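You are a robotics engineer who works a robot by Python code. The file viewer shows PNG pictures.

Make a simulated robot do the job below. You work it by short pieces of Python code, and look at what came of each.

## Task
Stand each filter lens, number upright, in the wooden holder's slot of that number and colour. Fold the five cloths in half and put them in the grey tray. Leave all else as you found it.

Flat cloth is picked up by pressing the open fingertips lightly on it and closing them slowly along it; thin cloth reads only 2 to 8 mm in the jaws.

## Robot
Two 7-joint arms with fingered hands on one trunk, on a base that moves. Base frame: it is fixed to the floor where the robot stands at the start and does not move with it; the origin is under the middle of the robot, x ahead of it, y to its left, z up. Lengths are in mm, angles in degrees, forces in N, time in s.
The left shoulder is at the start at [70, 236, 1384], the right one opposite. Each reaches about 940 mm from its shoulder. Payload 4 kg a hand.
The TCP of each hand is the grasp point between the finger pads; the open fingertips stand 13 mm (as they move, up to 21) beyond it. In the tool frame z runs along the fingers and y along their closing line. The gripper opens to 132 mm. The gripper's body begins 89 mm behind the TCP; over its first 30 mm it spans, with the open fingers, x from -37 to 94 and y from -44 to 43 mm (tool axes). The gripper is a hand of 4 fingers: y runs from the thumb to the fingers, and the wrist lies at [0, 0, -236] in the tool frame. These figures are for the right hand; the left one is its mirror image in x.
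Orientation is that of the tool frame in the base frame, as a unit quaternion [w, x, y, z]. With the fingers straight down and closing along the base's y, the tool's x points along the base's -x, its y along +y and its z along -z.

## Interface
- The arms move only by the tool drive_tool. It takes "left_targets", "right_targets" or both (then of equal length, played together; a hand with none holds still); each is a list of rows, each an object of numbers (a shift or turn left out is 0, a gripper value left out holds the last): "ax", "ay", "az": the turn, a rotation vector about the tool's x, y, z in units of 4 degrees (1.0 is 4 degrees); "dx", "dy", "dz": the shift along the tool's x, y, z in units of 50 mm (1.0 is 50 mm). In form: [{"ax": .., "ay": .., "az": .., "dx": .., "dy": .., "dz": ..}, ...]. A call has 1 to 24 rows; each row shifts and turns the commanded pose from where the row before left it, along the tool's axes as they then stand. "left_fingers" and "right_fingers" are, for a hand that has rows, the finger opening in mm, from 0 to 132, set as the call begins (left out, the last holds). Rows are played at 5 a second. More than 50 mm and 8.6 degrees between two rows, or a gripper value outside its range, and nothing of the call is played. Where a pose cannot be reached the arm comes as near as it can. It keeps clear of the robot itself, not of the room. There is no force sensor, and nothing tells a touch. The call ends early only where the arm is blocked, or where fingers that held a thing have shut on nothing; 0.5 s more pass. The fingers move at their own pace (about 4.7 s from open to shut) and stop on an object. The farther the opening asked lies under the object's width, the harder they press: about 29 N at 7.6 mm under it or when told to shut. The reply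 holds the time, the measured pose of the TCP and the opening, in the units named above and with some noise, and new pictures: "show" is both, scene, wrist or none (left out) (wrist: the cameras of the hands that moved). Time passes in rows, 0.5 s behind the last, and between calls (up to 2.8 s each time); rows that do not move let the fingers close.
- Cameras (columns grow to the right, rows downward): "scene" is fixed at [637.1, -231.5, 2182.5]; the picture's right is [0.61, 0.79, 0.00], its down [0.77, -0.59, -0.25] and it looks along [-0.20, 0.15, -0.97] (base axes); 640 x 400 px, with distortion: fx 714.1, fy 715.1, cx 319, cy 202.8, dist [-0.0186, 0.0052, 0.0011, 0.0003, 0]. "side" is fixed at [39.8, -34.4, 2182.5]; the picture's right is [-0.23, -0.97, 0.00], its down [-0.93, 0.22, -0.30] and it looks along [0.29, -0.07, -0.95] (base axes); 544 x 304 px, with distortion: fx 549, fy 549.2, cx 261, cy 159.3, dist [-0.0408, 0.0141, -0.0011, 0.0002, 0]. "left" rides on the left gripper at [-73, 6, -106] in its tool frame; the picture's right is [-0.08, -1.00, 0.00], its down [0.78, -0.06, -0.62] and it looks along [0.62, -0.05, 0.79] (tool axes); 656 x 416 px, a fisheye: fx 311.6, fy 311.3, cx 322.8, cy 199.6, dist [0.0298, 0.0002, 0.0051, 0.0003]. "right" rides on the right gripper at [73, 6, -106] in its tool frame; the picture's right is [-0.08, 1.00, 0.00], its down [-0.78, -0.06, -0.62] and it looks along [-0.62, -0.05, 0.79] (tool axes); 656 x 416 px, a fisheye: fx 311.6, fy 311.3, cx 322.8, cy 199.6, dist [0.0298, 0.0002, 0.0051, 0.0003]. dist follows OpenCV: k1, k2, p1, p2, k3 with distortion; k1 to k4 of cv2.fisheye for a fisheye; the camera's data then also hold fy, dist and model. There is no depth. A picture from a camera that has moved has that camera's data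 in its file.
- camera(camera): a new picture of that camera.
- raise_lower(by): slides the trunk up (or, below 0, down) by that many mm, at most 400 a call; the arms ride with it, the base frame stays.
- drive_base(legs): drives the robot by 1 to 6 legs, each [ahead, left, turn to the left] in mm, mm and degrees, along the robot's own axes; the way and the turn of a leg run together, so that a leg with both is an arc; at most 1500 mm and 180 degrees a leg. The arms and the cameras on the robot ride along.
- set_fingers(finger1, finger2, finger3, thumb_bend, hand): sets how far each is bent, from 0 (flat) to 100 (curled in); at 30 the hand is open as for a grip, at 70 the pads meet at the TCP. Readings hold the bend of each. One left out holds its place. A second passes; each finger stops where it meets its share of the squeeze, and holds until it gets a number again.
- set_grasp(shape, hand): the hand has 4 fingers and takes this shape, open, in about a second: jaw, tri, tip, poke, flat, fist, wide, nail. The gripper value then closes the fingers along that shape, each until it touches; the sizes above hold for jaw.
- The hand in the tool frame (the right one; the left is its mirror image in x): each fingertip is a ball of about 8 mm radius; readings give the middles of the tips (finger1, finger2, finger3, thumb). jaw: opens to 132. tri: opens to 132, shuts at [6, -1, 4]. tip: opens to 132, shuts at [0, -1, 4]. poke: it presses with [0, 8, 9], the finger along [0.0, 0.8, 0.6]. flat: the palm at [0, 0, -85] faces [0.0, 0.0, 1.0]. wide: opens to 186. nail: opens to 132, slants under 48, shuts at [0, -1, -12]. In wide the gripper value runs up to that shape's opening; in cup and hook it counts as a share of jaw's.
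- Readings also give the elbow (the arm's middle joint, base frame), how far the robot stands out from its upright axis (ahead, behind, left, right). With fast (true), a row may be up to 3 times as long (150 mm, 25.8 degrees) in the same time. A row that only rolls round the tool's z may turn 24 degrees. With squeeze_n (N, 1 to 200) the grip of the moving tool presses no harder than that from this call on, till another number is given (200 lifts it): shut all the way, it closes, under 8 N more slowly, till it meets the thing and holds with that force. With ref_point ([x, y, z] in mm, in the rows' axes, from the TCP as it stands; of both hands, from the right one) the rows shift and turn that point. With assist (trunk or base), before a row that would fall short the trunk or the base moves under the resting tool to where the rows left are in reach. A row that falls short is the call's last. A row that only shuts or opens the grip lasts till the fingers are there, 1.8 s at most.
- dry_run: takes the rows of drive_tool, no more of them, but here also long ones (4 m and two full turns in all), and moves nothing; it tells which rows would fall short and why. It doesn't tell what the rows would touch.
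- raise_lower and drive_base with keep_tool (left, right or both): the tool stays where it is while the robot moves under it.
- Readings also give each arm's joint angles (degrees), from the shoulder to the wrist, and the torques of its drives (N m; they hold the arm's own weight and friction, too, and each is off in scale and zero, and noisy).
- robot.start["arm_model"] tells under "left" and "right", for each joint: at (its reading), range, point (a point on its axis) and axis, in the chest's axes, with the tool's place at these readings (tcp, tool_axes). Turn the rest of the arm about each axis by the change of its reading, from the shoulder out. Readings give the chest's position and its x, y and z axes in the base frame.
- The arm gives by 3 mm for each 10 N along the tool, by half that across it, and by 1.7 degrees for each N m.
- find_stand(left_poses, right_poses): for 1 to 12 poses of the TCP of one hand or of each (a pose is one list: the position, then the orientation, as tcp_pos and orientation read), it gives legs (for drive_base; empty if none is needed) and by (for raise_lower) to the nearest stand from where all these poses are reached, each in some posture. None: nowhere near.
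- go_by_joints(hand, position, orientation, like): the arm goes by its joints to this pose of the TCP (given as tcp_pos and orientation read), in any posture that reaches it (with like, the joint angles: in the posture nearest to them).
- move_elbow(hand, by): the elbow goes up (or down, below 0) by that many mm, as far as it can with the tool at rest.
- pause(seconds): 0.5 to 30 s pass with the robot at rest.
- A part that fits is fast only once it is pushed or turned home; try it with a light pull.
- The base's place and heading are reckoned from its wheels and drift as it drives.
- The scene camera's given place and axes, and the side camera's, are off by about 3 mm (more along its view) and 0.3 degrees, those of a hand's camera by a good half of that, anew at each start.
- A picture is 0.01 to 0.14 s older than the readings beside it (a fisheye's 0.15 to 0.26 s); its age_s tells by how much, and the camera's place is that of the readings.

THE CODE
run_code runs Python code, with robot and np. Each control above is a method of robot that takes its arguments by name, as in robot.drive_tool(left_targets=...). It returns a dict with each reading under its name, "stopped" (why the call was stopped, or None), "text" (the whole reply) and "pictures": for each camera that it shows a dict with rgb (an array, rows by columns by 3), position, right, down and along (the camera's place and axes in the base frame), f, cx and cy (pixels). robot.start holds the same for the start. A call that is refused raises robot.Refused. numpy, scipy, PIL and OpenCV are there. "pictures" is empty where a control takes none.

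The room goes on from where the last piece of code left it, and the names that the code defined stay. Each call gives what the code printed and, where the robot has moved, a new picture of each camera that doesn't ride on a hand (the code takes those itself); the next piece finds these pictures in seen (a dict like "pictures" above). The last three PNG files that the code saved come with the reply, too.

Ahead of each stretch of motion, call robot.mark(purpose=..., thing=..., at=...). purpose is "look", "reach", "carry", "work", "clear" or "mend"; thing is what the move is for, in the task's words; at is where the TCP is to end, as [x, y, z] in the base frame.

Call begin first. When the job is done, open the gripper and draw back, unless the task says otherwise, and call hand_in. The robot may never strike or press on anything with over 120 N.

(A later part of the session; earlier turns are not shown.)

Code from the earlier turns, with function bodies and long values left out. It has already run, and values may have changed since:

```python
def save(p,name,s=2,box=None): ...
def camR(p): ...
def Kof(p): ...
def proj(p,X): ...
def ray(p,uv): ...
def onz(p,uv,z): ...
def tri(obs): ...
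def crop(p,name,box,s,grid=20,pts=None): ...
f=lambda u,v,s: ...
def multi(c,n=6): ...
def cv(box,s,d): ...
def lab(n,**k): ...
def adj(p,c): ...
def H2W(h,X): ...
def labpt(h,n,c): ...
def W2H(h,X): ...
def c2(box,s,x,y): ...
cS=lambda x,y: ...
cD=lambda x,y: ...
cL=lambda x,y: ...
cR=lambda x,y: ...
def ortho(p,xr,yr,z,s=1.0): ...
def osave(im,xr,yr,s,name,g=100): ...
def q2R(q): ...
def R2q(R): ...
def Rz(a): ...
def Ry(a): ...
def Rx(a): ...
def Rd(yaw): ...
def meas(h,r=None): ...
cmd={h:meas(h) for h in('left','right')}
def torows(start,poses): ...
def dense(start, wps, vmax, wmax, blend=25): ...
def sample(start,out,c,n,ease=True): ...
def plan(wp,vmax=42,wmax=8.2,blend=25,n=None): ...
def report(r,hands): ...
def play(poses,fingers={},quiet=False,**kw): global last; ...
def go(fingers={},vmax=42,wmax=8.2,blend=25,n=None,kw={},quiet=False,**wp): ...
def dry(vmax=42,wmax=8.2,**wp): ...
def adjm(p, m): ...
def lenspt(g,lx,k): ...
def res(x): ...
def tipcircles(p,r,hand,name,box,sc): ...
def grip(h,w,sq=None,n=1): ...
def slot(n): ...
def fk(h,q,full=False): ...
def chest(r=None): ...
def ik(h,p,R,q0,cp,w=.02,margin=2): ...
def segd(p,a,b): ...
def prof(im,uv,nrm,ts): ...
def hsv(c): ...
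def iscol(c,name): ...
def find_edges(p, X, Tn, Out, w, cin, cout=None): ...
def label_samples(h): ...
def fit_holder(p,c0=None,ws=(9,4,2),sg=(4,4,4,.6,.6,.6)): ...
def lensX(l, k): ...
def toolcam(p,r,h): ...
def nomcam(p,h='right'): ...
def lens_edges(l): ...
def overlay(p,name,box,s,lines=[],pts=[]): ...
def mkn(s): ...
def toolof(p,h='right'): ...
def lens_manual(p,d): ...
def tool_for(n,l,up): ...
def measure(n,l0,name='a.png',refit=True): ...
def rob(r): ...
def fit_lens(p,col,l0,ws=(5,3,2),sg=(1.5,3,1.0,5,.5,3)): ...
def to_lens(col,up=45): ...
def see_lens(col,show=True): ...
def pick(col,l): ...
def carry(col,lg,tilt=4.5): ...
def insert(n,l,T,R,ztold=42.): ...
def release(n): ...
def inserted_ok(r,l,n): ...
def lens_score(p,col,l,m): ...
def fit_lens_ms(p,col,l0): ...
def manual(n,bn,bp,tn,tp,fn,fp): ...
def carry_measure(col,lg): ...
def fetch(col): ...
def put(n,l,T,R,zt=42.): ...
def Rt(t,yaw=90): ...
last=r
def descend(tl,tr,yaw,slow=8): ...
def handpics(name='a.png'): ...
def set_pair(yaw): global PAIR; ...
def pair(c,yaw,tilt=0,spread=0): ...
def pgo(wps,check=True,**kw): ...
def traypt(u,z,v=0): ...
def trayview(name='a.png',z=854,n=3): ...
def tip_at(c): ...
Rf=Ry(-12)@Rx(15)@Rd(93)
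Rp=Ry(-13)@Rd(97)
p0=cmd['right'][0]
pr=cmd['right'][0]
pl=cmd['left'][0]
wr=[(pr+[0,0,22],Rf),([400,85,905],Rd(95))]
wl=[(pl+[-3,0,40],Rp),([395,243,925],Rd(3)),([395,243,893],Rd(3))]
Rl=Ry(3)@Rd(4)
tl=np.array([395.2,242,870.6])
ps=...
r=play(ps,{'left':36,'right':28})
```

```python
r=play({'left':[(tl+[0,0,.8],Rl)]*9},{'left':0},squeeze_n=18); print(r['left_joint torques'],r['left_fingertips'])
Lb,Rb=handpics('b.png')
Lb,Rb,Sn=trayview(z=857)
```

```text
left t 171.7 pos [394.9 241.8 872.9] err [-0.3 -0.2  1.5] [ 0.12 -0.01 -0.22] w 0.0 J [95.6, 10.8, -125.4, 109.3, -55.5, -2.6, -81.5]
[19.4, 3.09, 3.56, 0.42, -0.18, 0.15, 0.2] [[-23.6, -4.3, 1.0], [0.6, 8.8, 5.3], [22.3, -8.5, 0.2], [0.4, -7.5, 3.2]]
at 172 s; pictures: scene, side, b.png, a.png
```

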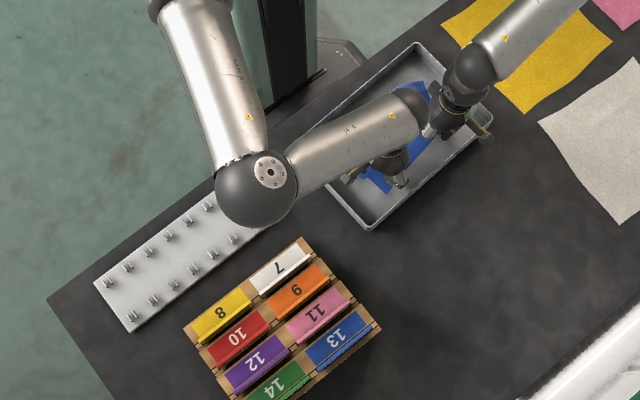

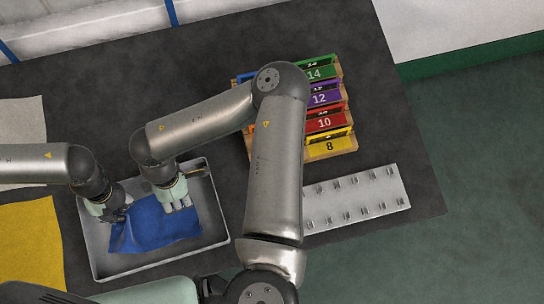

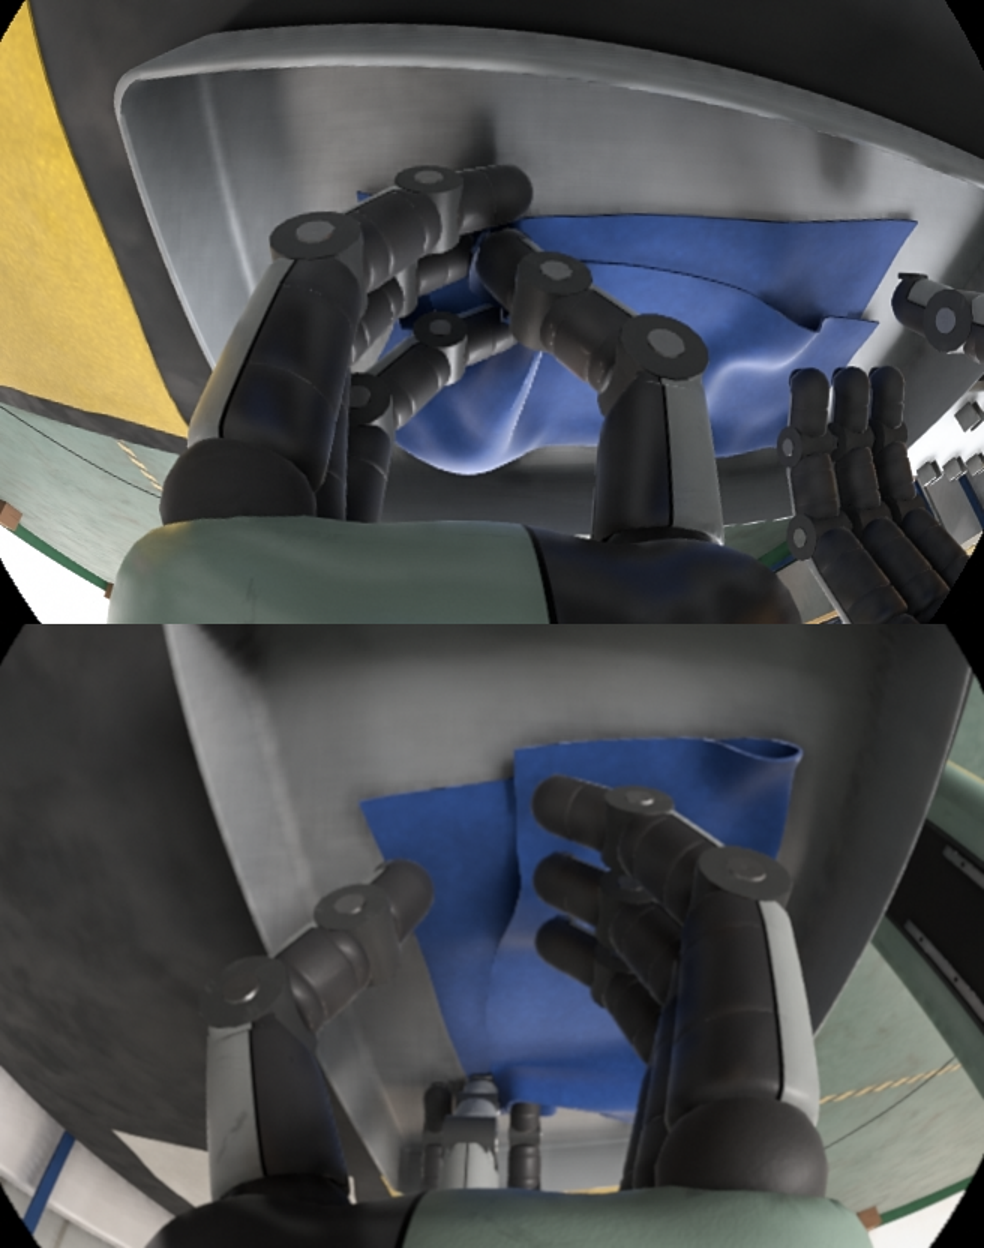

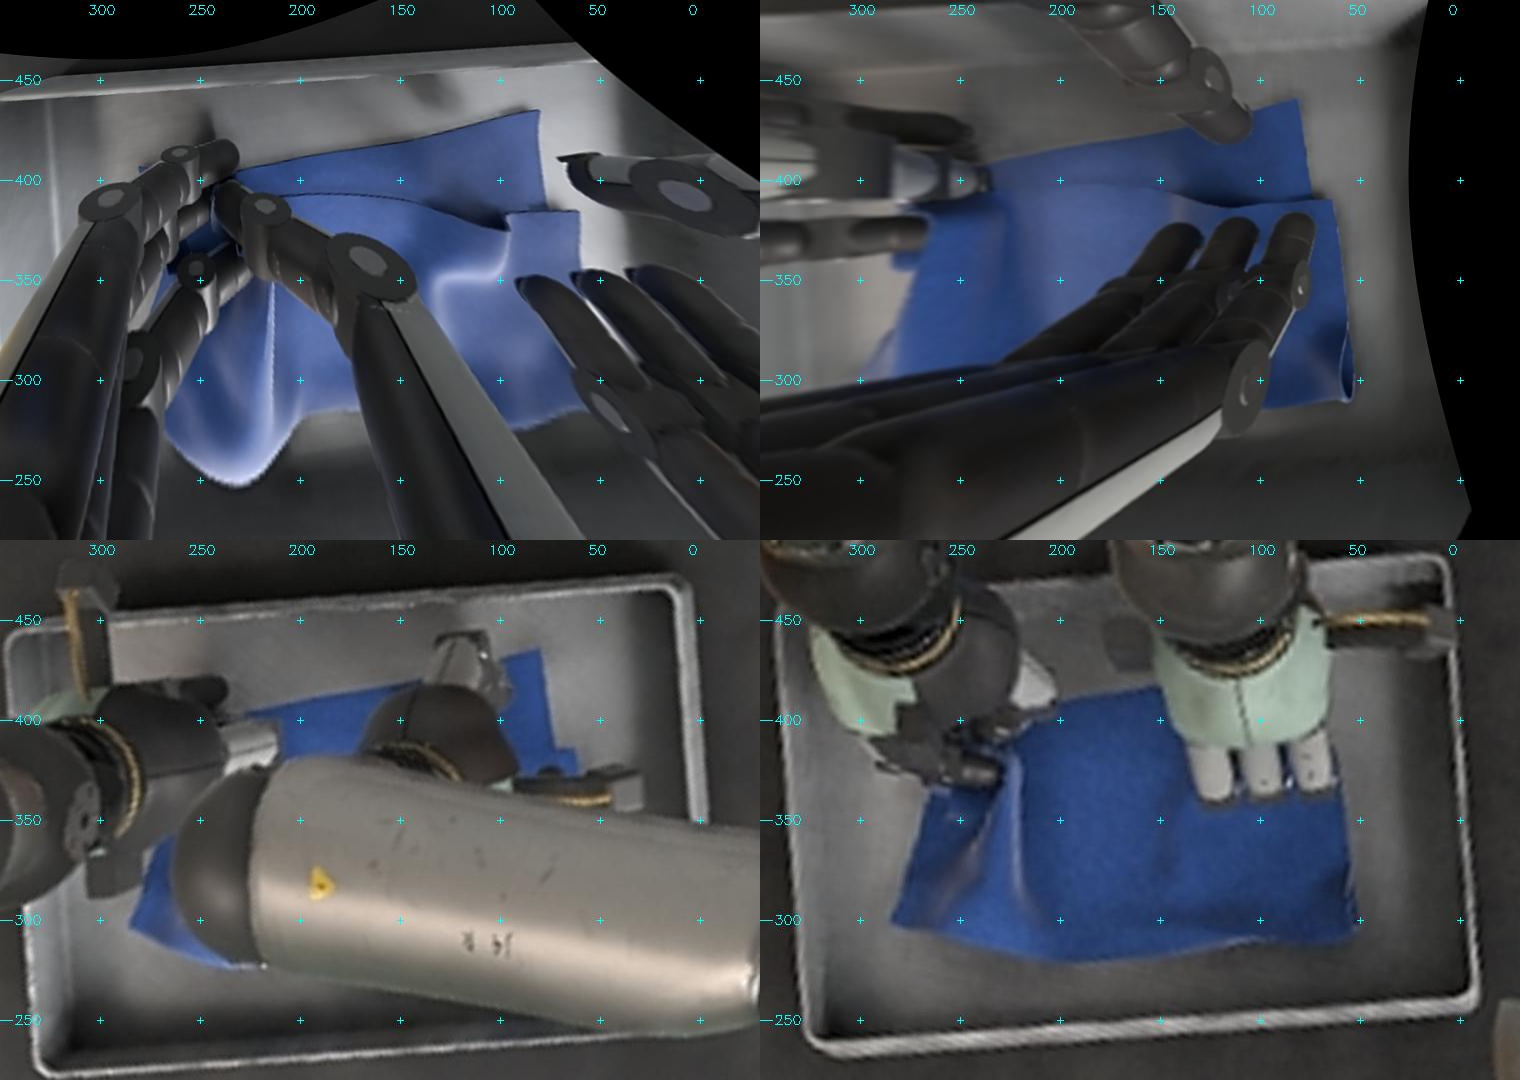

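```python
Rr=Ry(1.5)@Rd(99); tr=np.array([407,106,870.2]); p0=cmd['right'][0]
robot.mark(purpose='mend',thing='blue cloth (take by its lower edge to fold anew)',at=list(tr))
ps=plan({'right':[(tr+[0,0,7],Rr)]},vmax=14); ps['right']+=[(tr+[0,0,z],Rr) for z in(3.5,1.3,0)]
r=play(ps); print(r['right_joint torques'],r['right_fingertips'])
p=multi('right',3); crop(p,'a.png',(130,20,520,300),3)
if .0<r['right_tcp_pos'][2]-tr[2]<2.5:
    r=play({'right':[(tr,Rr)]*7},{'right':0},squeeze_n=18); print(r['right_fingertips'])
Lb,Rb=handpics('b.png')
```

```text
right t 173.1 pos [406.7 106.2 871. ] err [-0.3  0.2  0.8] [-0.12 -0.05 -0.24] w 27.0 J [91.2, 21.2, -120.7, 111.6, -61.4, -8.4, -10.8]
[16.64, -0.48, 7.11, 1.4, 0.15, -0.11, 0.17] [[23.7, 21.8, 4.6], [0.2, 22.8, 5.1], [-23.0, 21.1, 5.3], [0.0, -23.0, 3.8]]
right t 176.2 pos [408.2 106.7 872.5] err [1.2 0.7 2.3] [-0.03 -0.12 -0.24] w 0.0 J [91.3, 21.4, -120.6, 111.6, -61.4, -8.2, -10.9]
[[22.7, -10.1, 1.7], [0.3, 9.7, 6.7], [-23.0, -5.7, 1.4], [-0.6, -0.3, 2.0]]
at 176 s; pictures: scene, side, a.png, b.png
```

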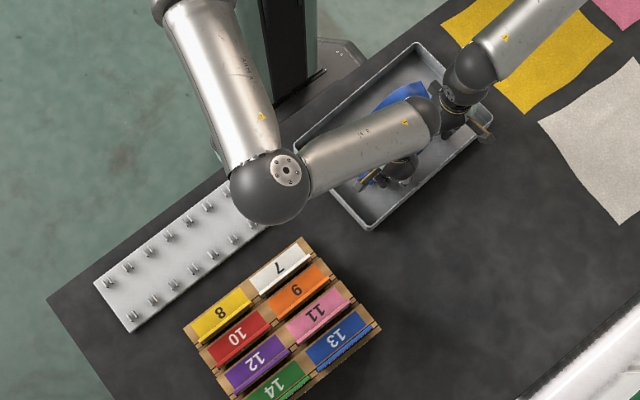

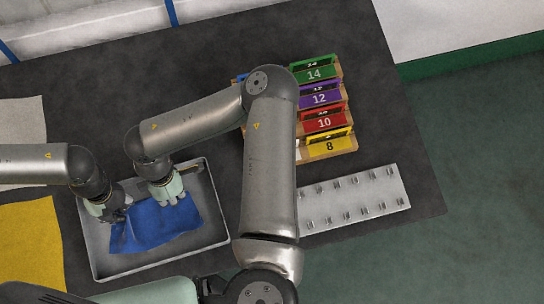

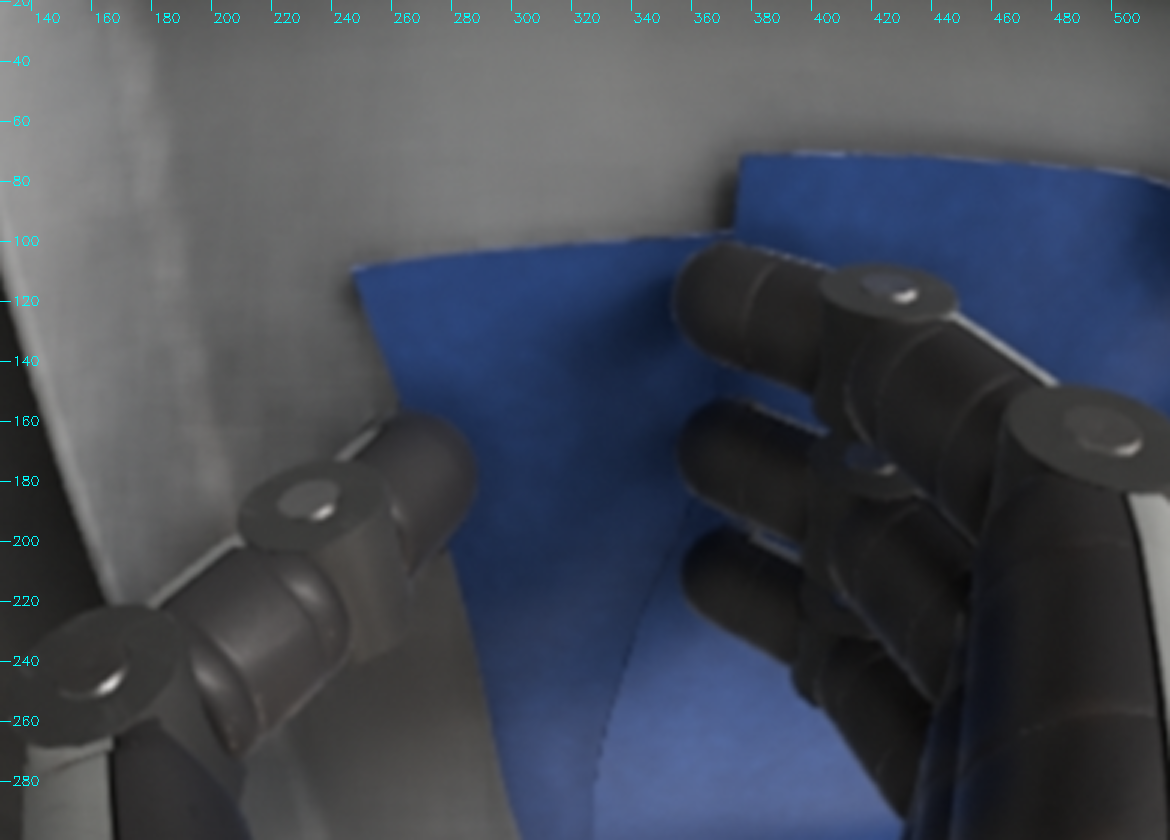

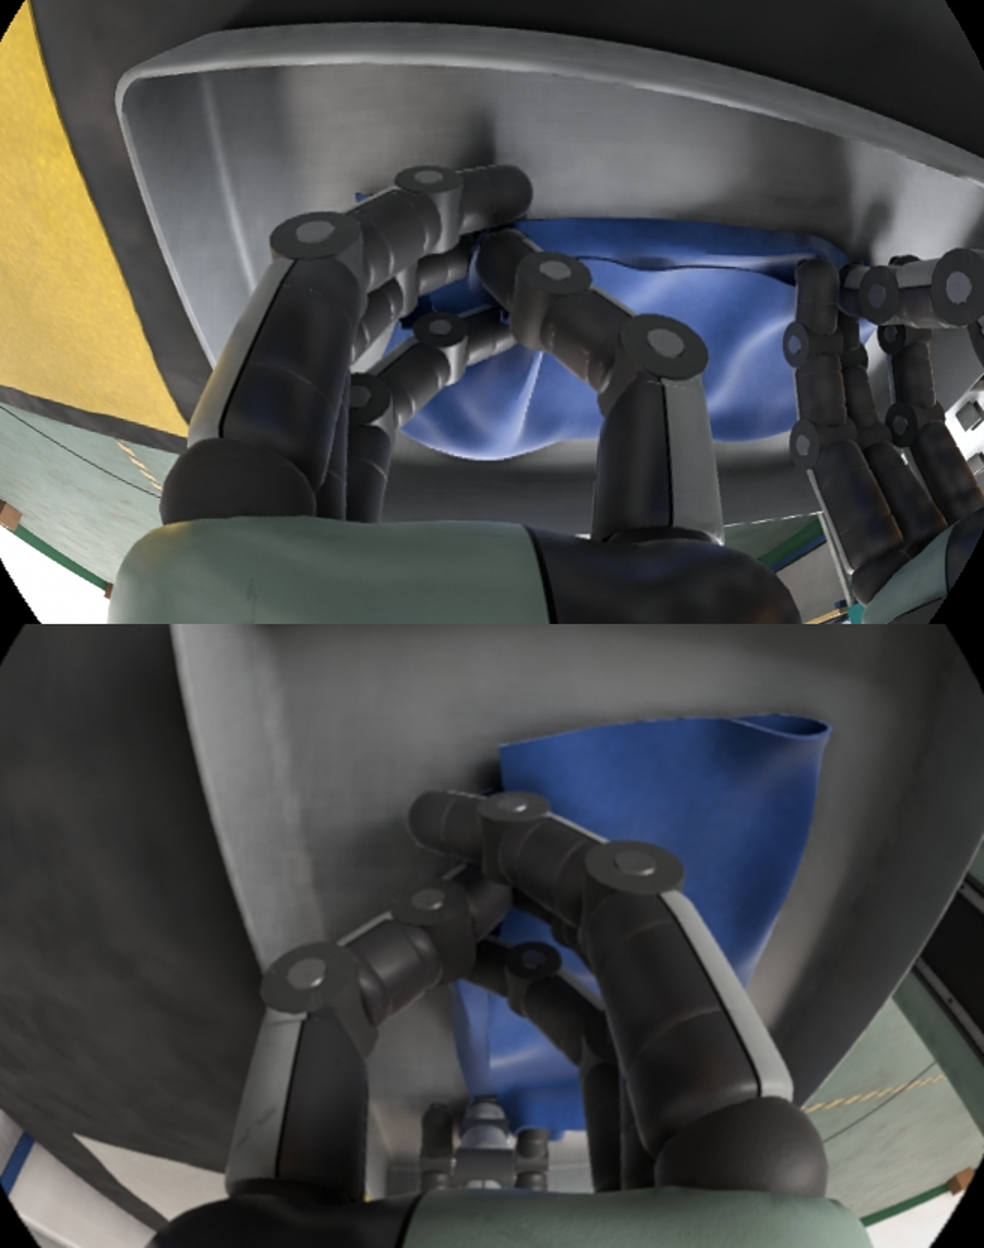

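```python
robot.mark(purpose='mend',thing='blue cloth (unfold)',at=list(cmd['right'][0]+[0,0,50]))
r=play({h:[(cmd[h][0]+[0,0,z],cmd[h][1]) for z in(3,8,16,27,38,46,50)] for h in cmd})
for h in cmd: print(h,last[h+'_fingertips'])
Lb,Rb=handpics('b.png')
Dn=multi('side',4);Sn=multi('scene',2)
crop(Dn,'a.png',(40,120,260,304),5);crop(Sn,'c.png',(280,0,560,260),4)
```

```text
left t 178.1 pos [395.4 242.5 921.6] err [0.2 0.5 0.2] [ 0.12 -0.01 -0.1 ] w 0.0 J [101.0, 12.8, -121.7, 114.0, -58.8, 1.3, -78.7]
right t 178.1 pos [407.3 105.3 919.6] err [ 0.3 -0.7 -0.6] [-0.04  0.04 -0.24] w 0.0 J [96.3, 23.3, -117.1, 116.6, -65.4, -4.2, -7.7]
left [[-23.6, -4.3, 1.0], [-0.5, 8.9, 7.1], [22.4, -9.4, 1.3], [0.0, -5.7, 1.4]]
right [[23.1, 3.1, 5.4], [0.1, 8.3, 7.7], [-23.0, 2.8, 5.2], [0.2, -5.6, 2.8]]
at 179 s; pictures: scene, side, b.png, a.png, c.png
```

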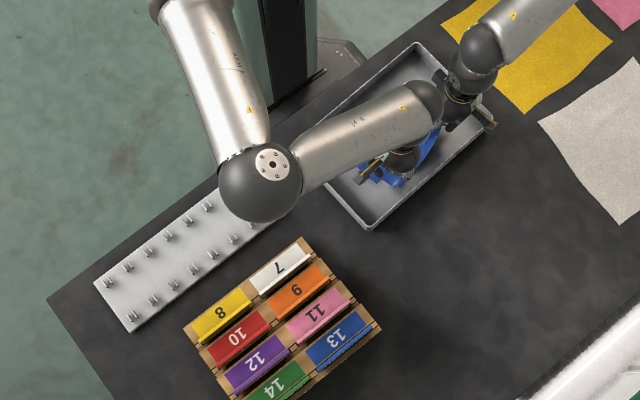

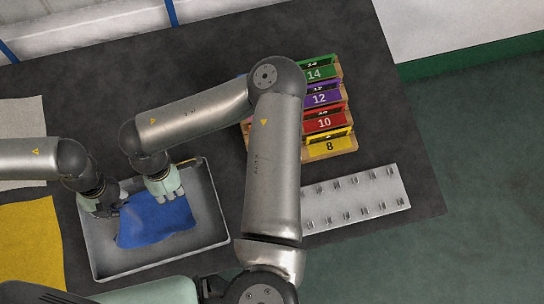

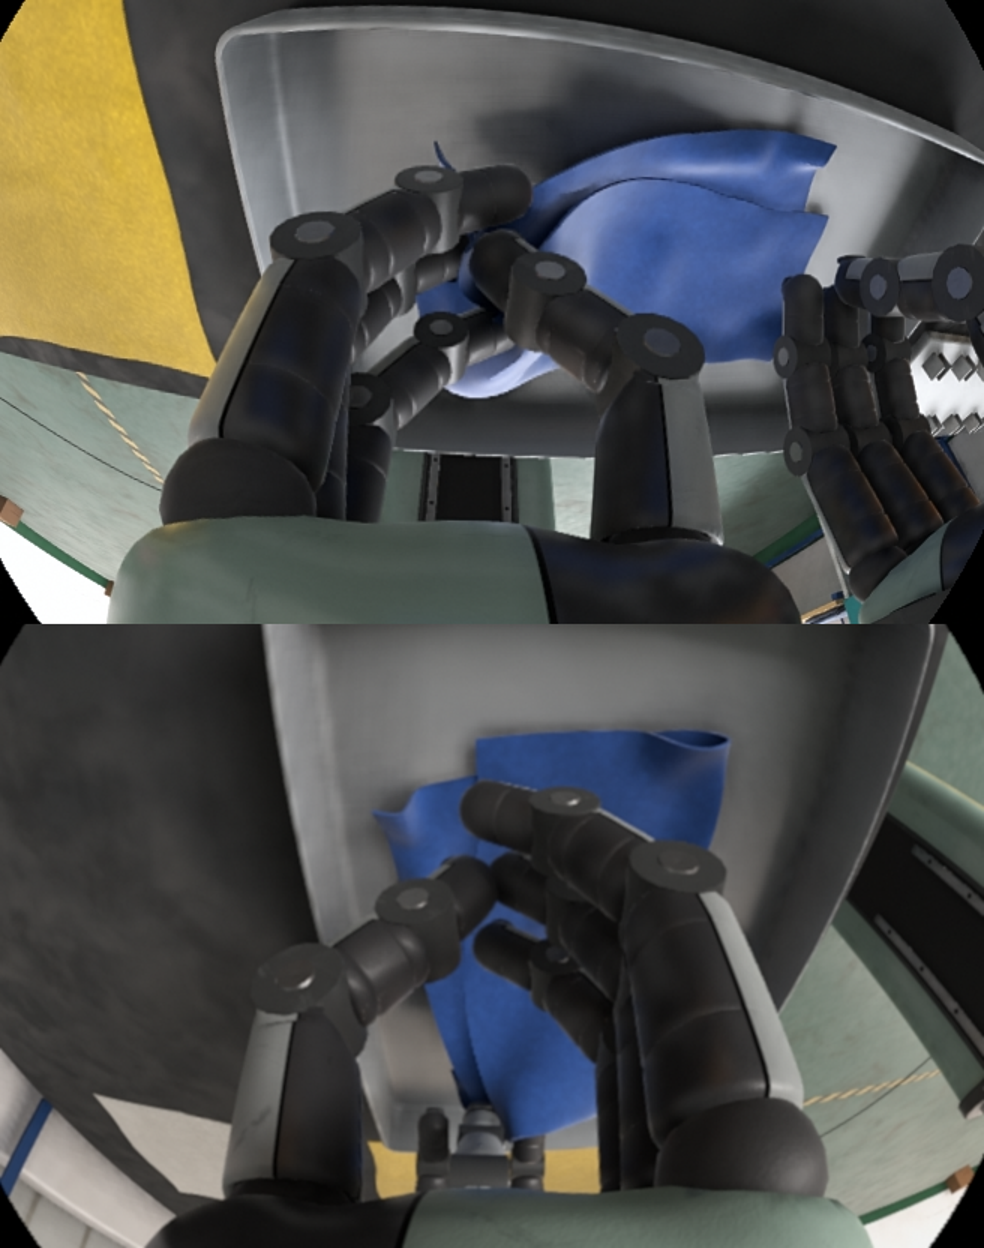

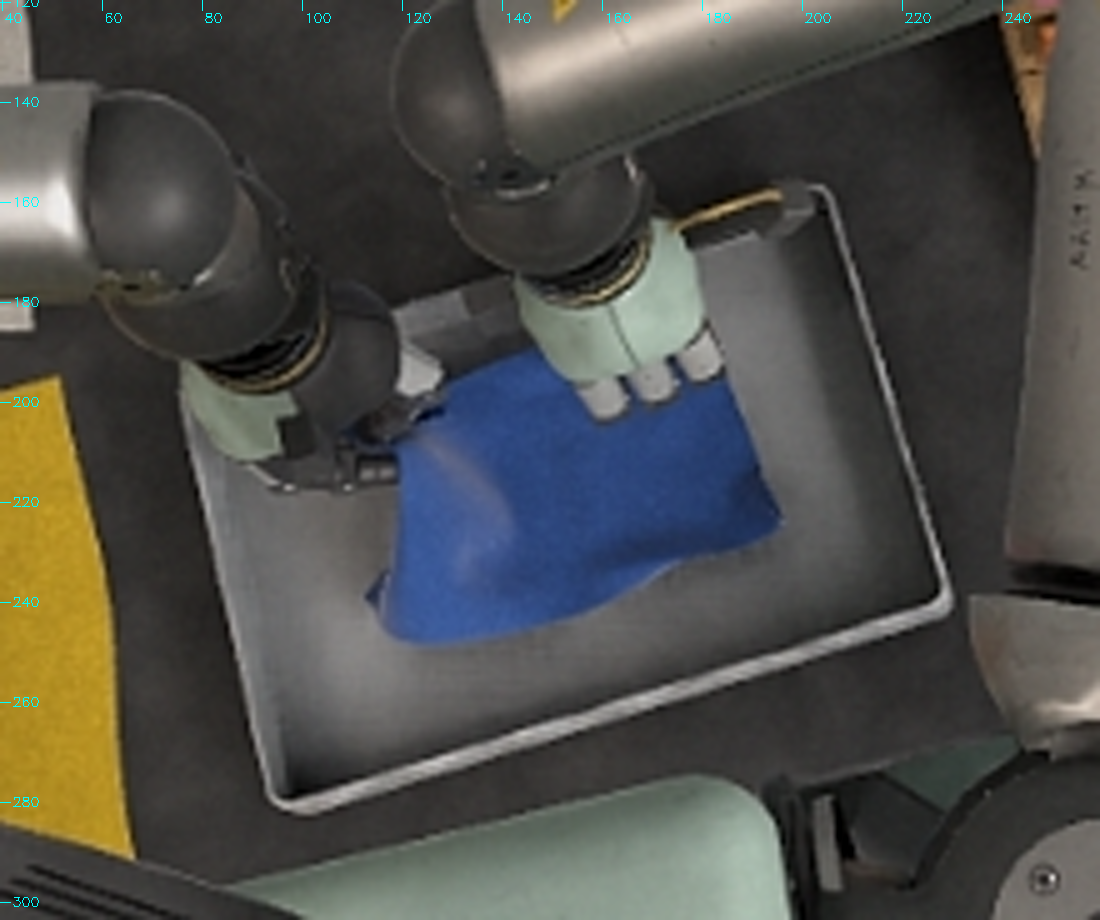

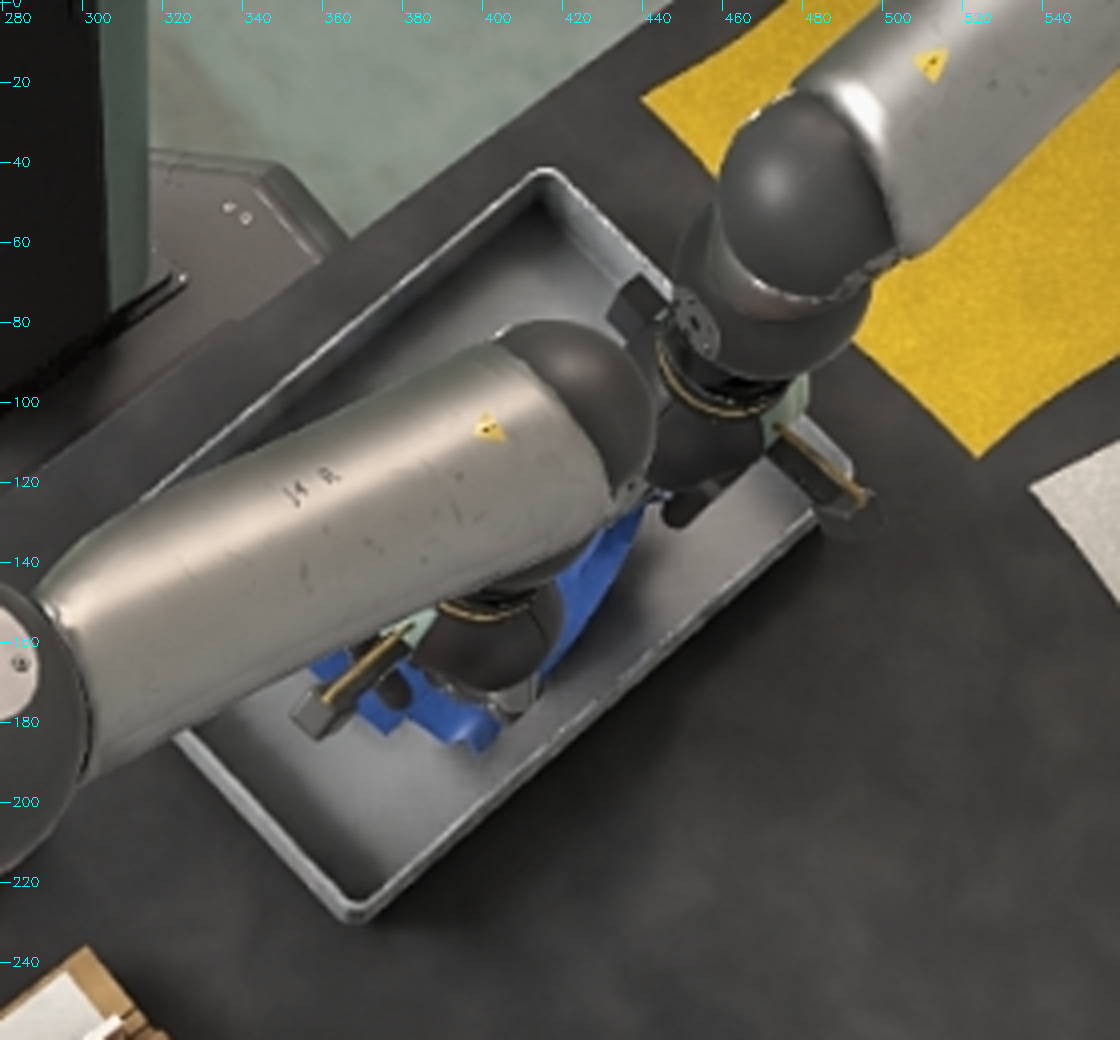

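```python
Lb=multi('left',6);Rb=multi('right',6)
g=lambda p:dict(p,rgb=(255*(p['rgb']/255.)**.65).astype(np.uint8))
crop(g(Lb),'a.png',(220,70,440,290),5);crop(g(Rb),'b.png',(250,230,420,380),6)
Lb,Rb,Sn=trayview('c.png',z=857)
```

```text
at 180 s; pictures: a.png, b.png, c.png
```

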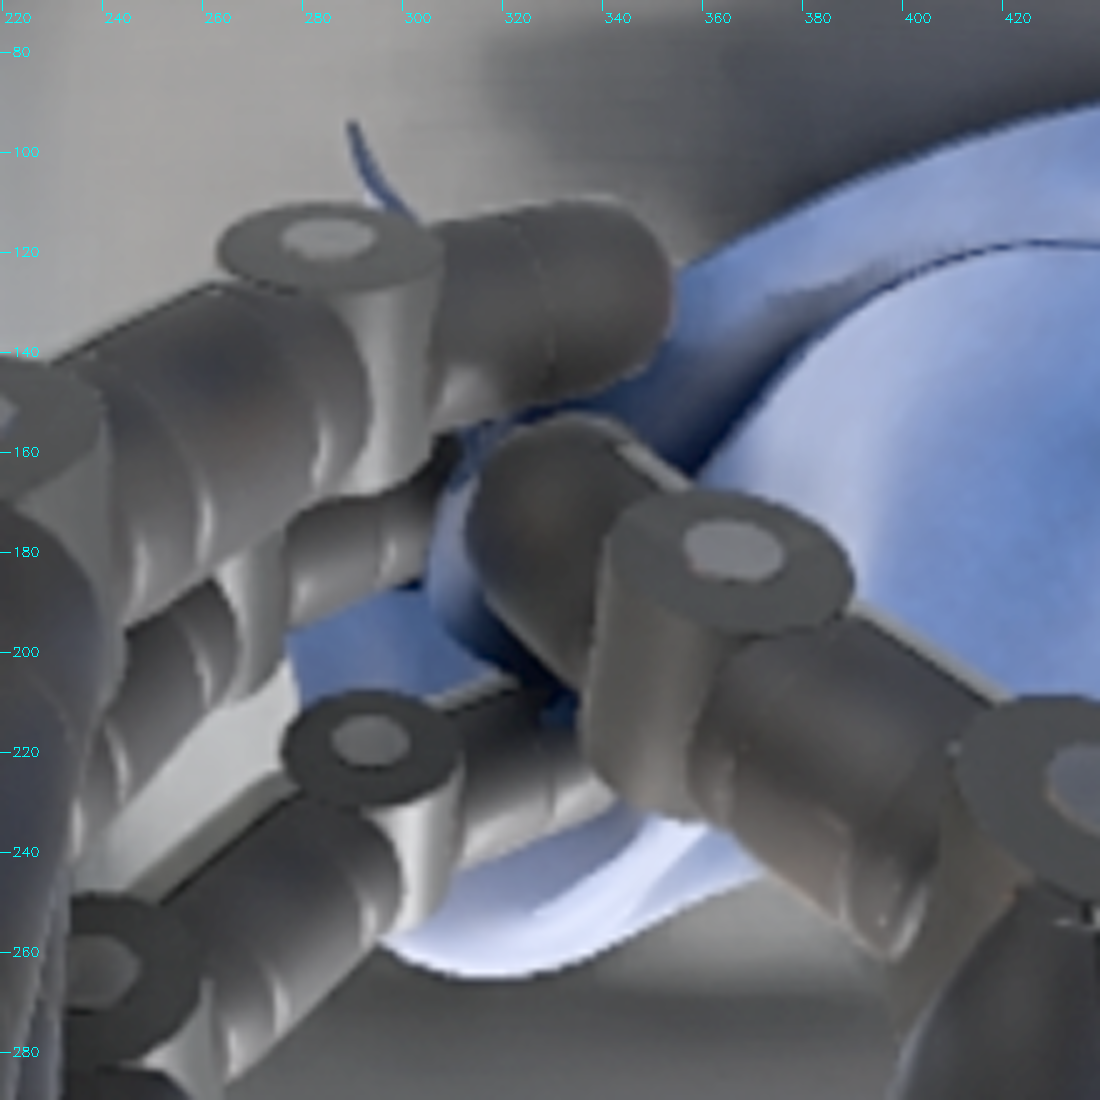

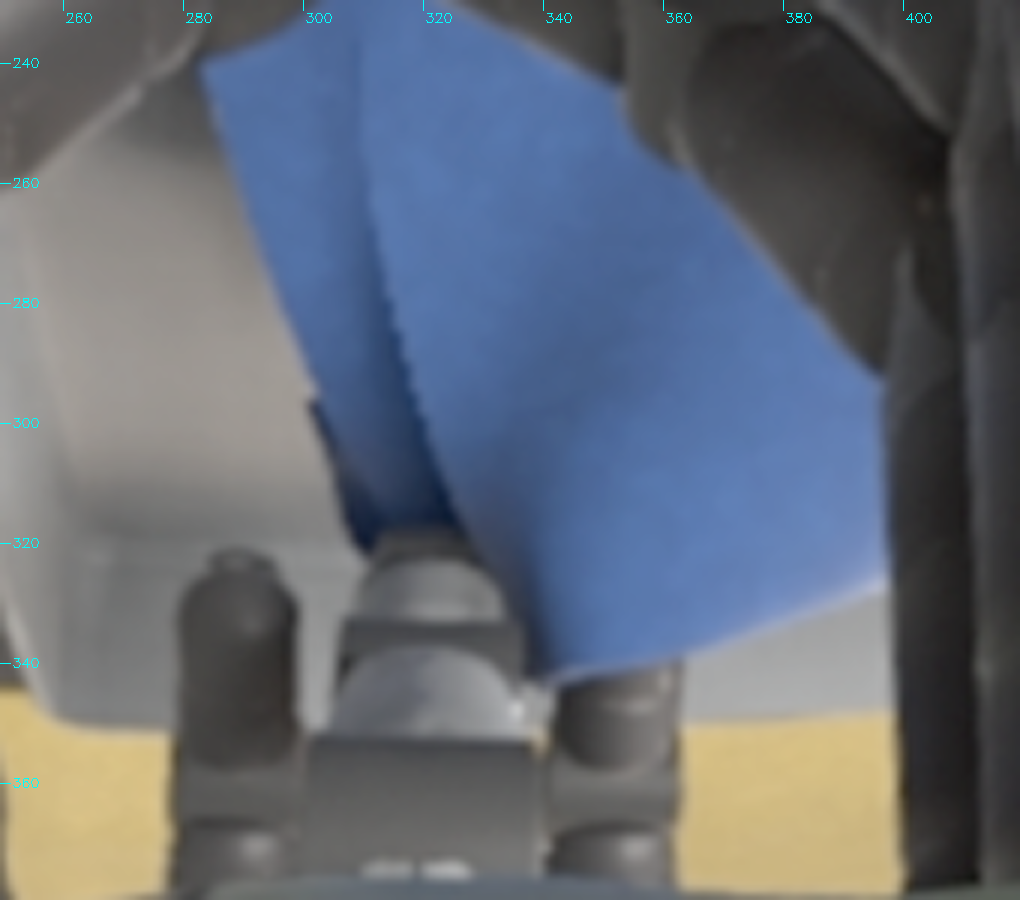

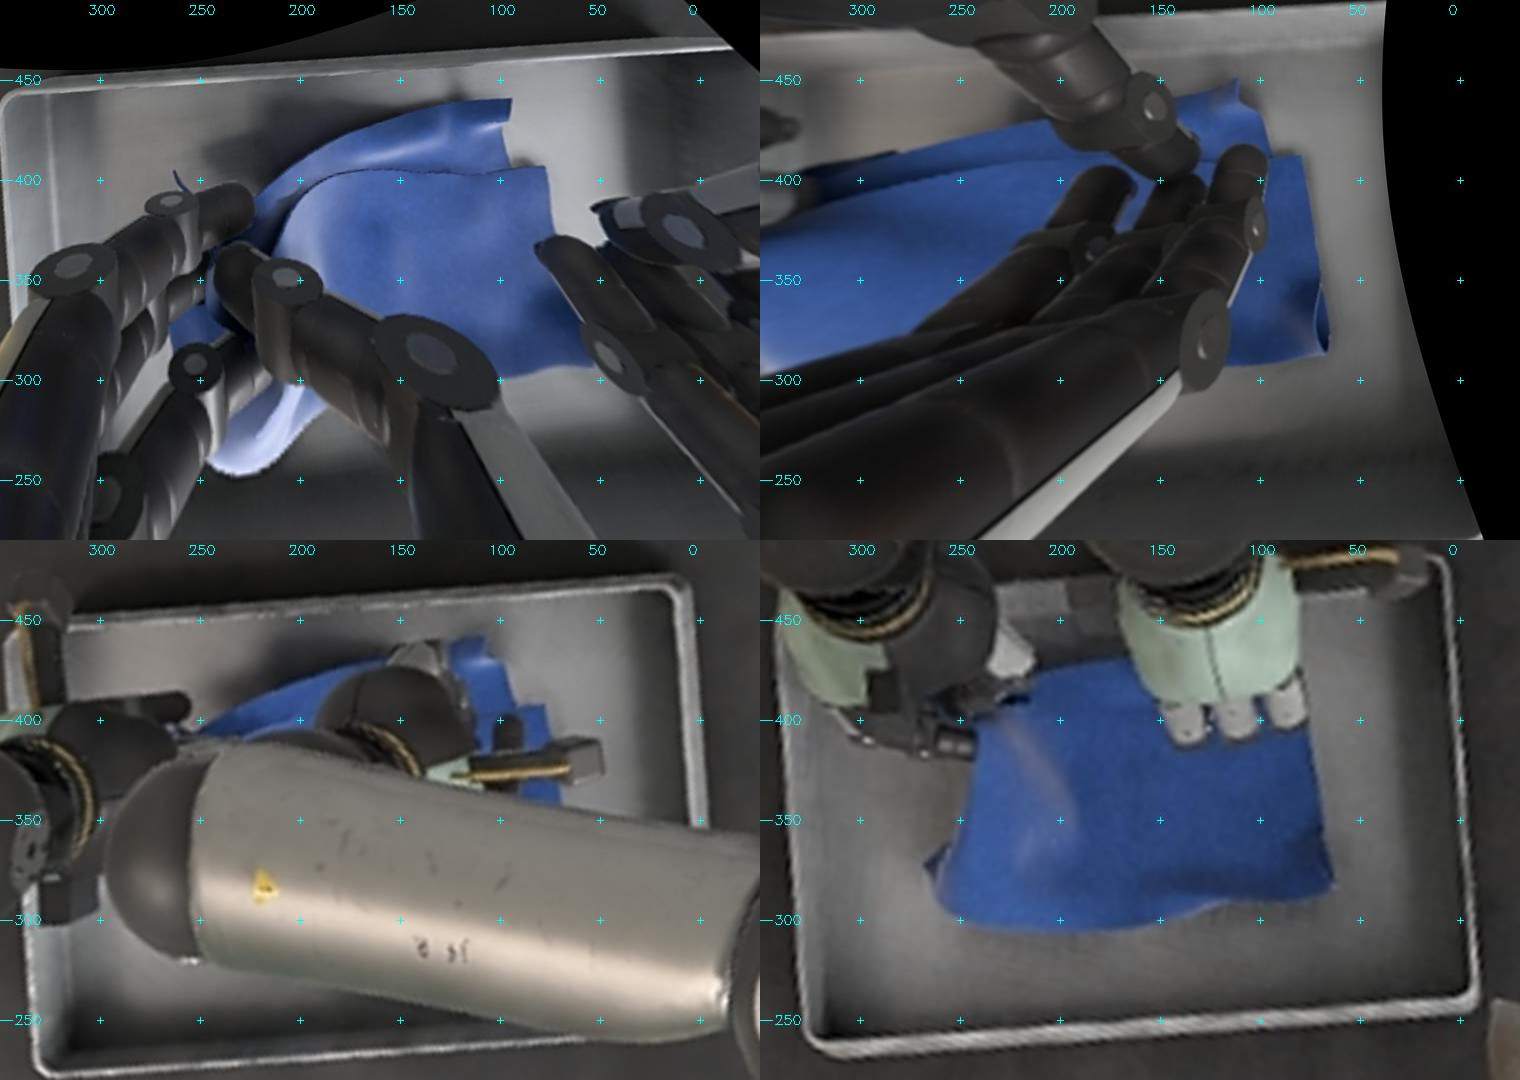

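```python
robot.mark(purpose='mend',thing='blue cloth (take by its lower edge to fold anew)',at=[425,135,871])
r=robot.set_fingers(hand='left',finger1=66,finger3=56); last=r; print(r['left_fingertips'])
Rl2=Rx(-20)@cmd['left'][1]; Rr=Rd(12)
wl=[(cmd['left'][0]+[-8,4,-10],Rl2)]; wr=[([416,112,922],Rd(45)),([418,128,902],Rr)]
dry(left=wl,right=wr,vmax=20)
r=go(left=wl,right=wr,vmax=20,fingers={'right':34}); print(r['left_fingertips'])
Lb,Rb=handpics('b.png')
Lb,Rb,Sn=trayview('c.png',z=857)
```

```text
[[-22.9, 13.7, 5.1], [-0.9, 10.0, 6.6], [22.2, 8.7, 3.3], [0.0, -5.7, 1.4]]
13 every row is in reach
left fingertips at the last pose, as now bent (base frame): [[409.0, 259.0, 900.0], [386.0, 254.0, 901.0], [363.0, 253.0, 907.0], [387.0, 240.0, 912.0]]
right fingertips at the last pose, as now bent (base frame): [[395.0, 125.0, 896.0], [416.0, 136.0, 894.0], [440.0, 135.0, 896.0], [419.0, 122.0, 899.0]]
left t 184.8 pos [387.  246.9 911. ] err [-0.2  0.9 -0.4] [-0.17 -0.02 -0.2 ] w 15.1 J [95.3, 32.7, -123.6, 120.6, -41.1, -5.3, -96.3]
right t 184.8 pos [417.9 128.2 901.9] err [-0.1  0.2 -0.1] [ 0.11  0.01 -0.18] w 33.8 J [87.9, 21.5, -110.4, 111.2, -70.7, -9.5, 77.0]
[[-22.9, 13.7, 5.1], [-0.9, 10.0, 6.6], [22.6, 30.8, 5.0], [0.5, -5.5, 2.3]]
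at 185 s; pictures: scene, side, b.png, c.png
```

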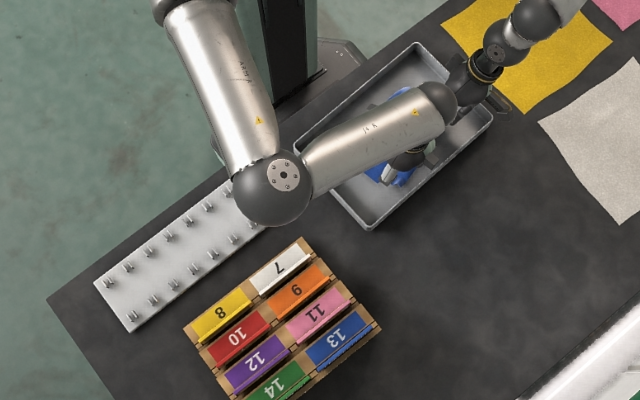

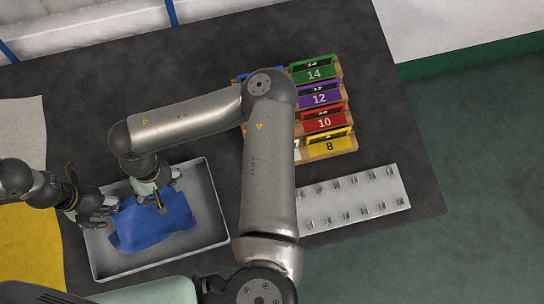

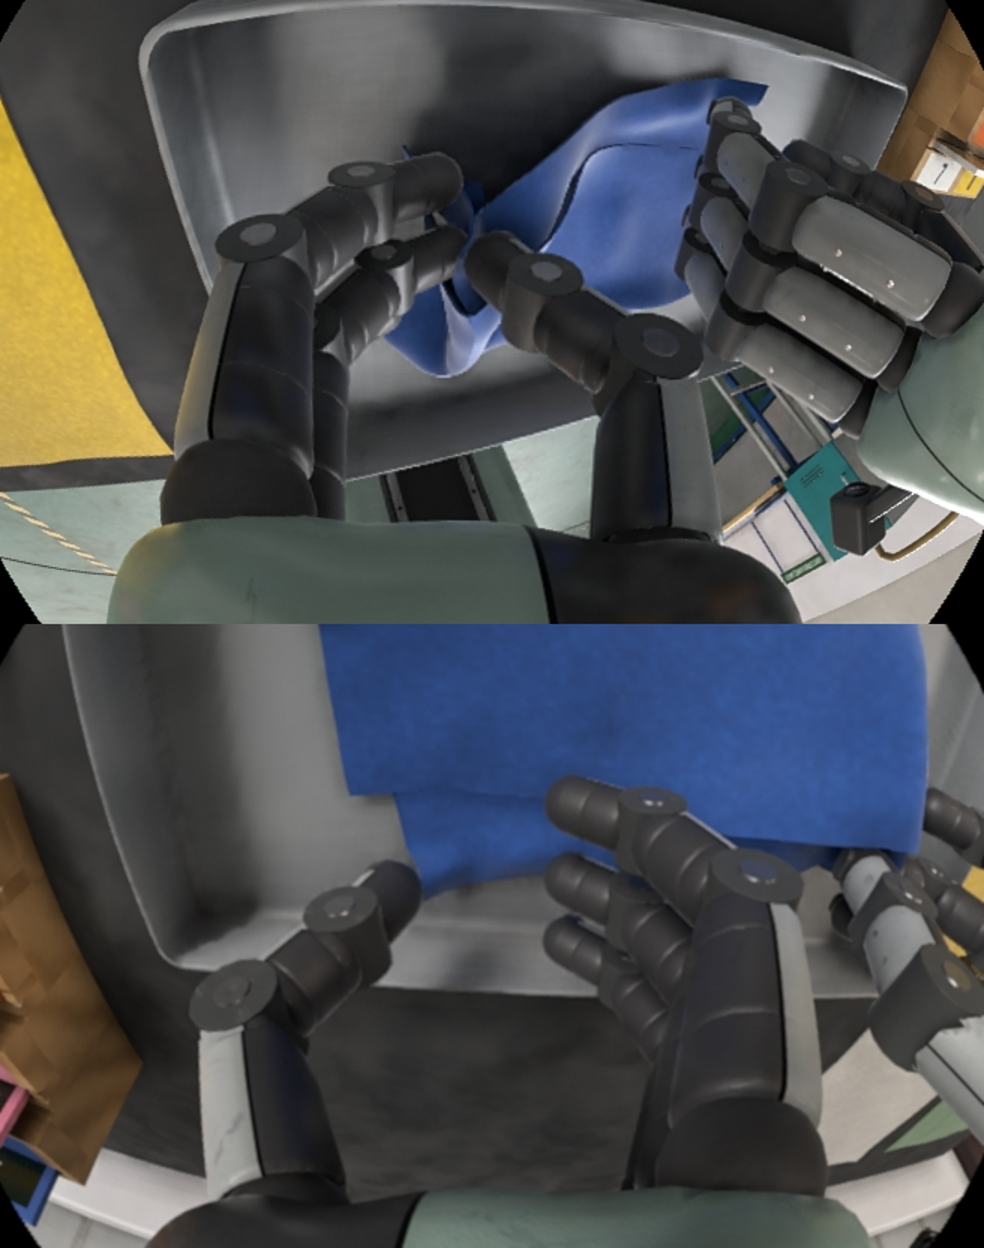

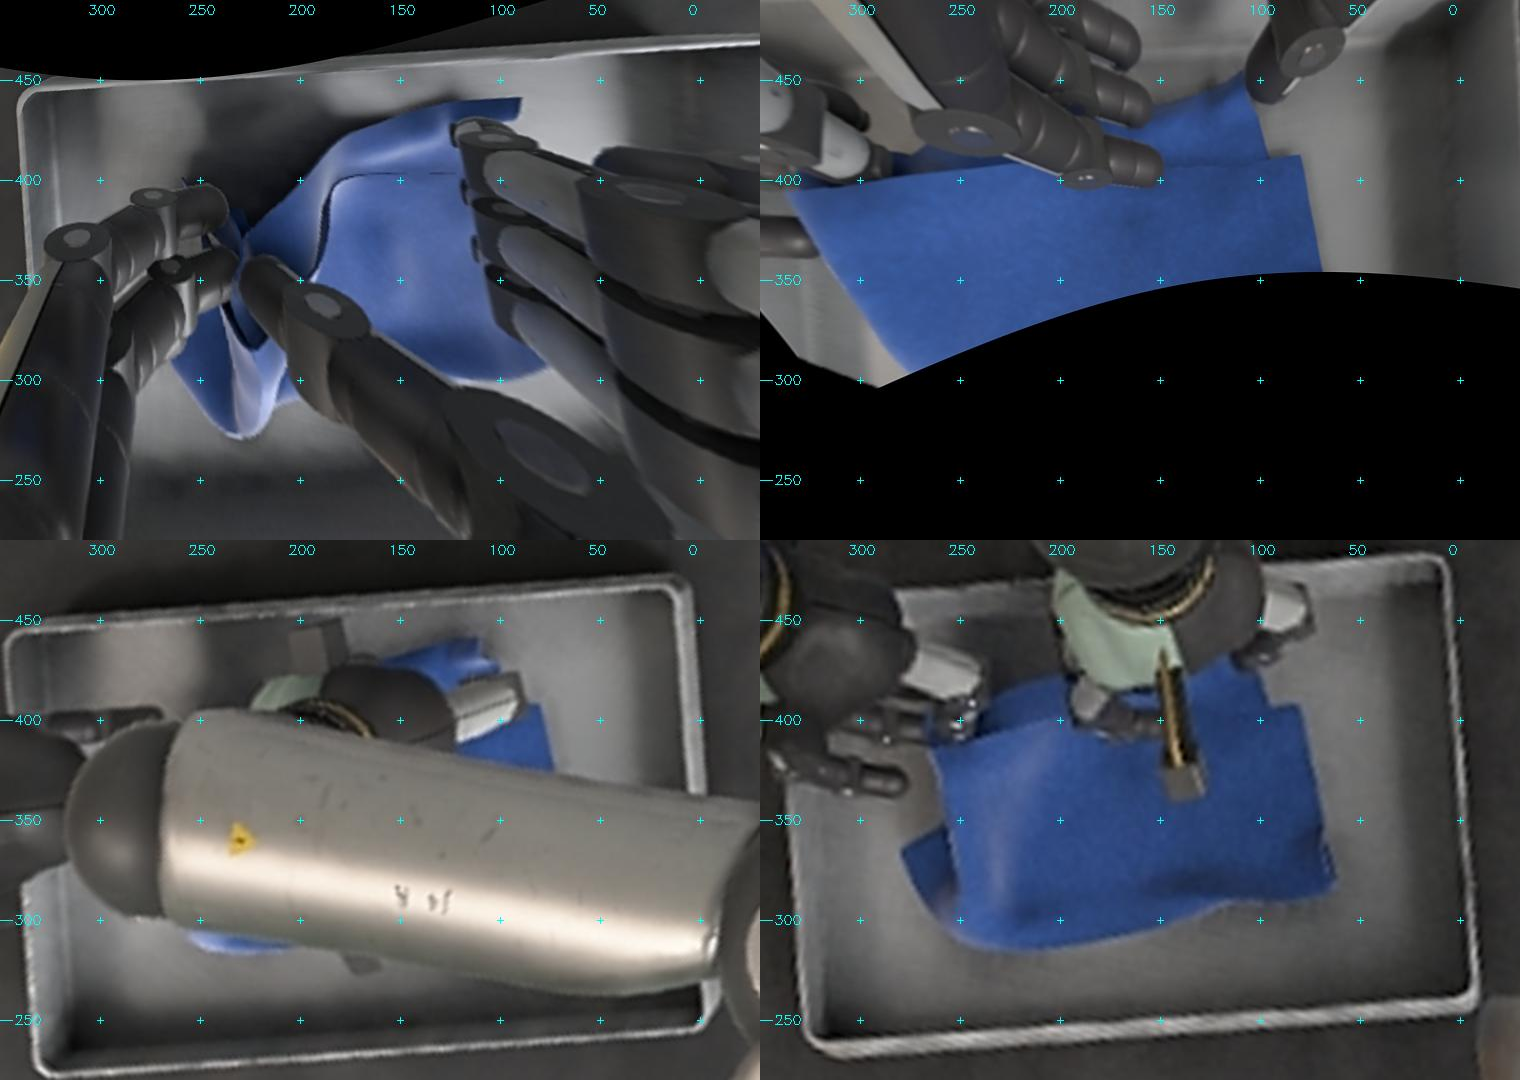

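```python
Rr=Ry(3)@Rd(7); tr=np.array([423,134,869.6])
ps=plan({'right':[(tr+[0,0,7],Rr)]},vmax=14); ps['right']+=[(tr+[0,0,z],Rr) for z in(3.5,1.3,0)]
r=play(ps); print(r['right_joint torques'],r['right_fingertips'])
p=multi('right',3); crop(p,'a.png',(130,20,520,300),3)
if .3<r['right_tcp_pos'][2]-tr[2]<3:
    r=play({'right':[(tr,Rr)]*7},{'right':1},squeeze_n=25); print(r['right_fingertips'])
Lb,Rb=handpics('b.png')
```

```text
right t 186.5 pos [422.8 134.1 870.6] err [-0.2  0.1  1. ] [ 0.17 -0.12 -0.01] w 34.2 J [84.0, 19.7, -110.9, 104.0, -69.1, -8.1, 76.7]
[16.29, 0.04, 6.84, 1.35, 0.1, -0.18, 0.11] [[23.7, 25.2, 5.3], [0.6, 25.3, 5.3], [-23.4, 23.6, 4.5], [-0.5, -26.9, 3.4]]
right t 190.1 pos [423.2 133.7 870.6] err [ 0.2 -0.3  1. ] [ 0.16 -0.01 -0.12] w 0.0 J [84.1, 19.7, -110.9, 103.9, -69.2, -8.0, 76.7]
[[22.8, -10.4, -1.5], [-0.2, 11.5, 6.1], [-22.9, -8.3, 0.3], [-0.3, -3.5, 3.5]]
at 190 s; pictures: scene, side, a.png, b.png
```

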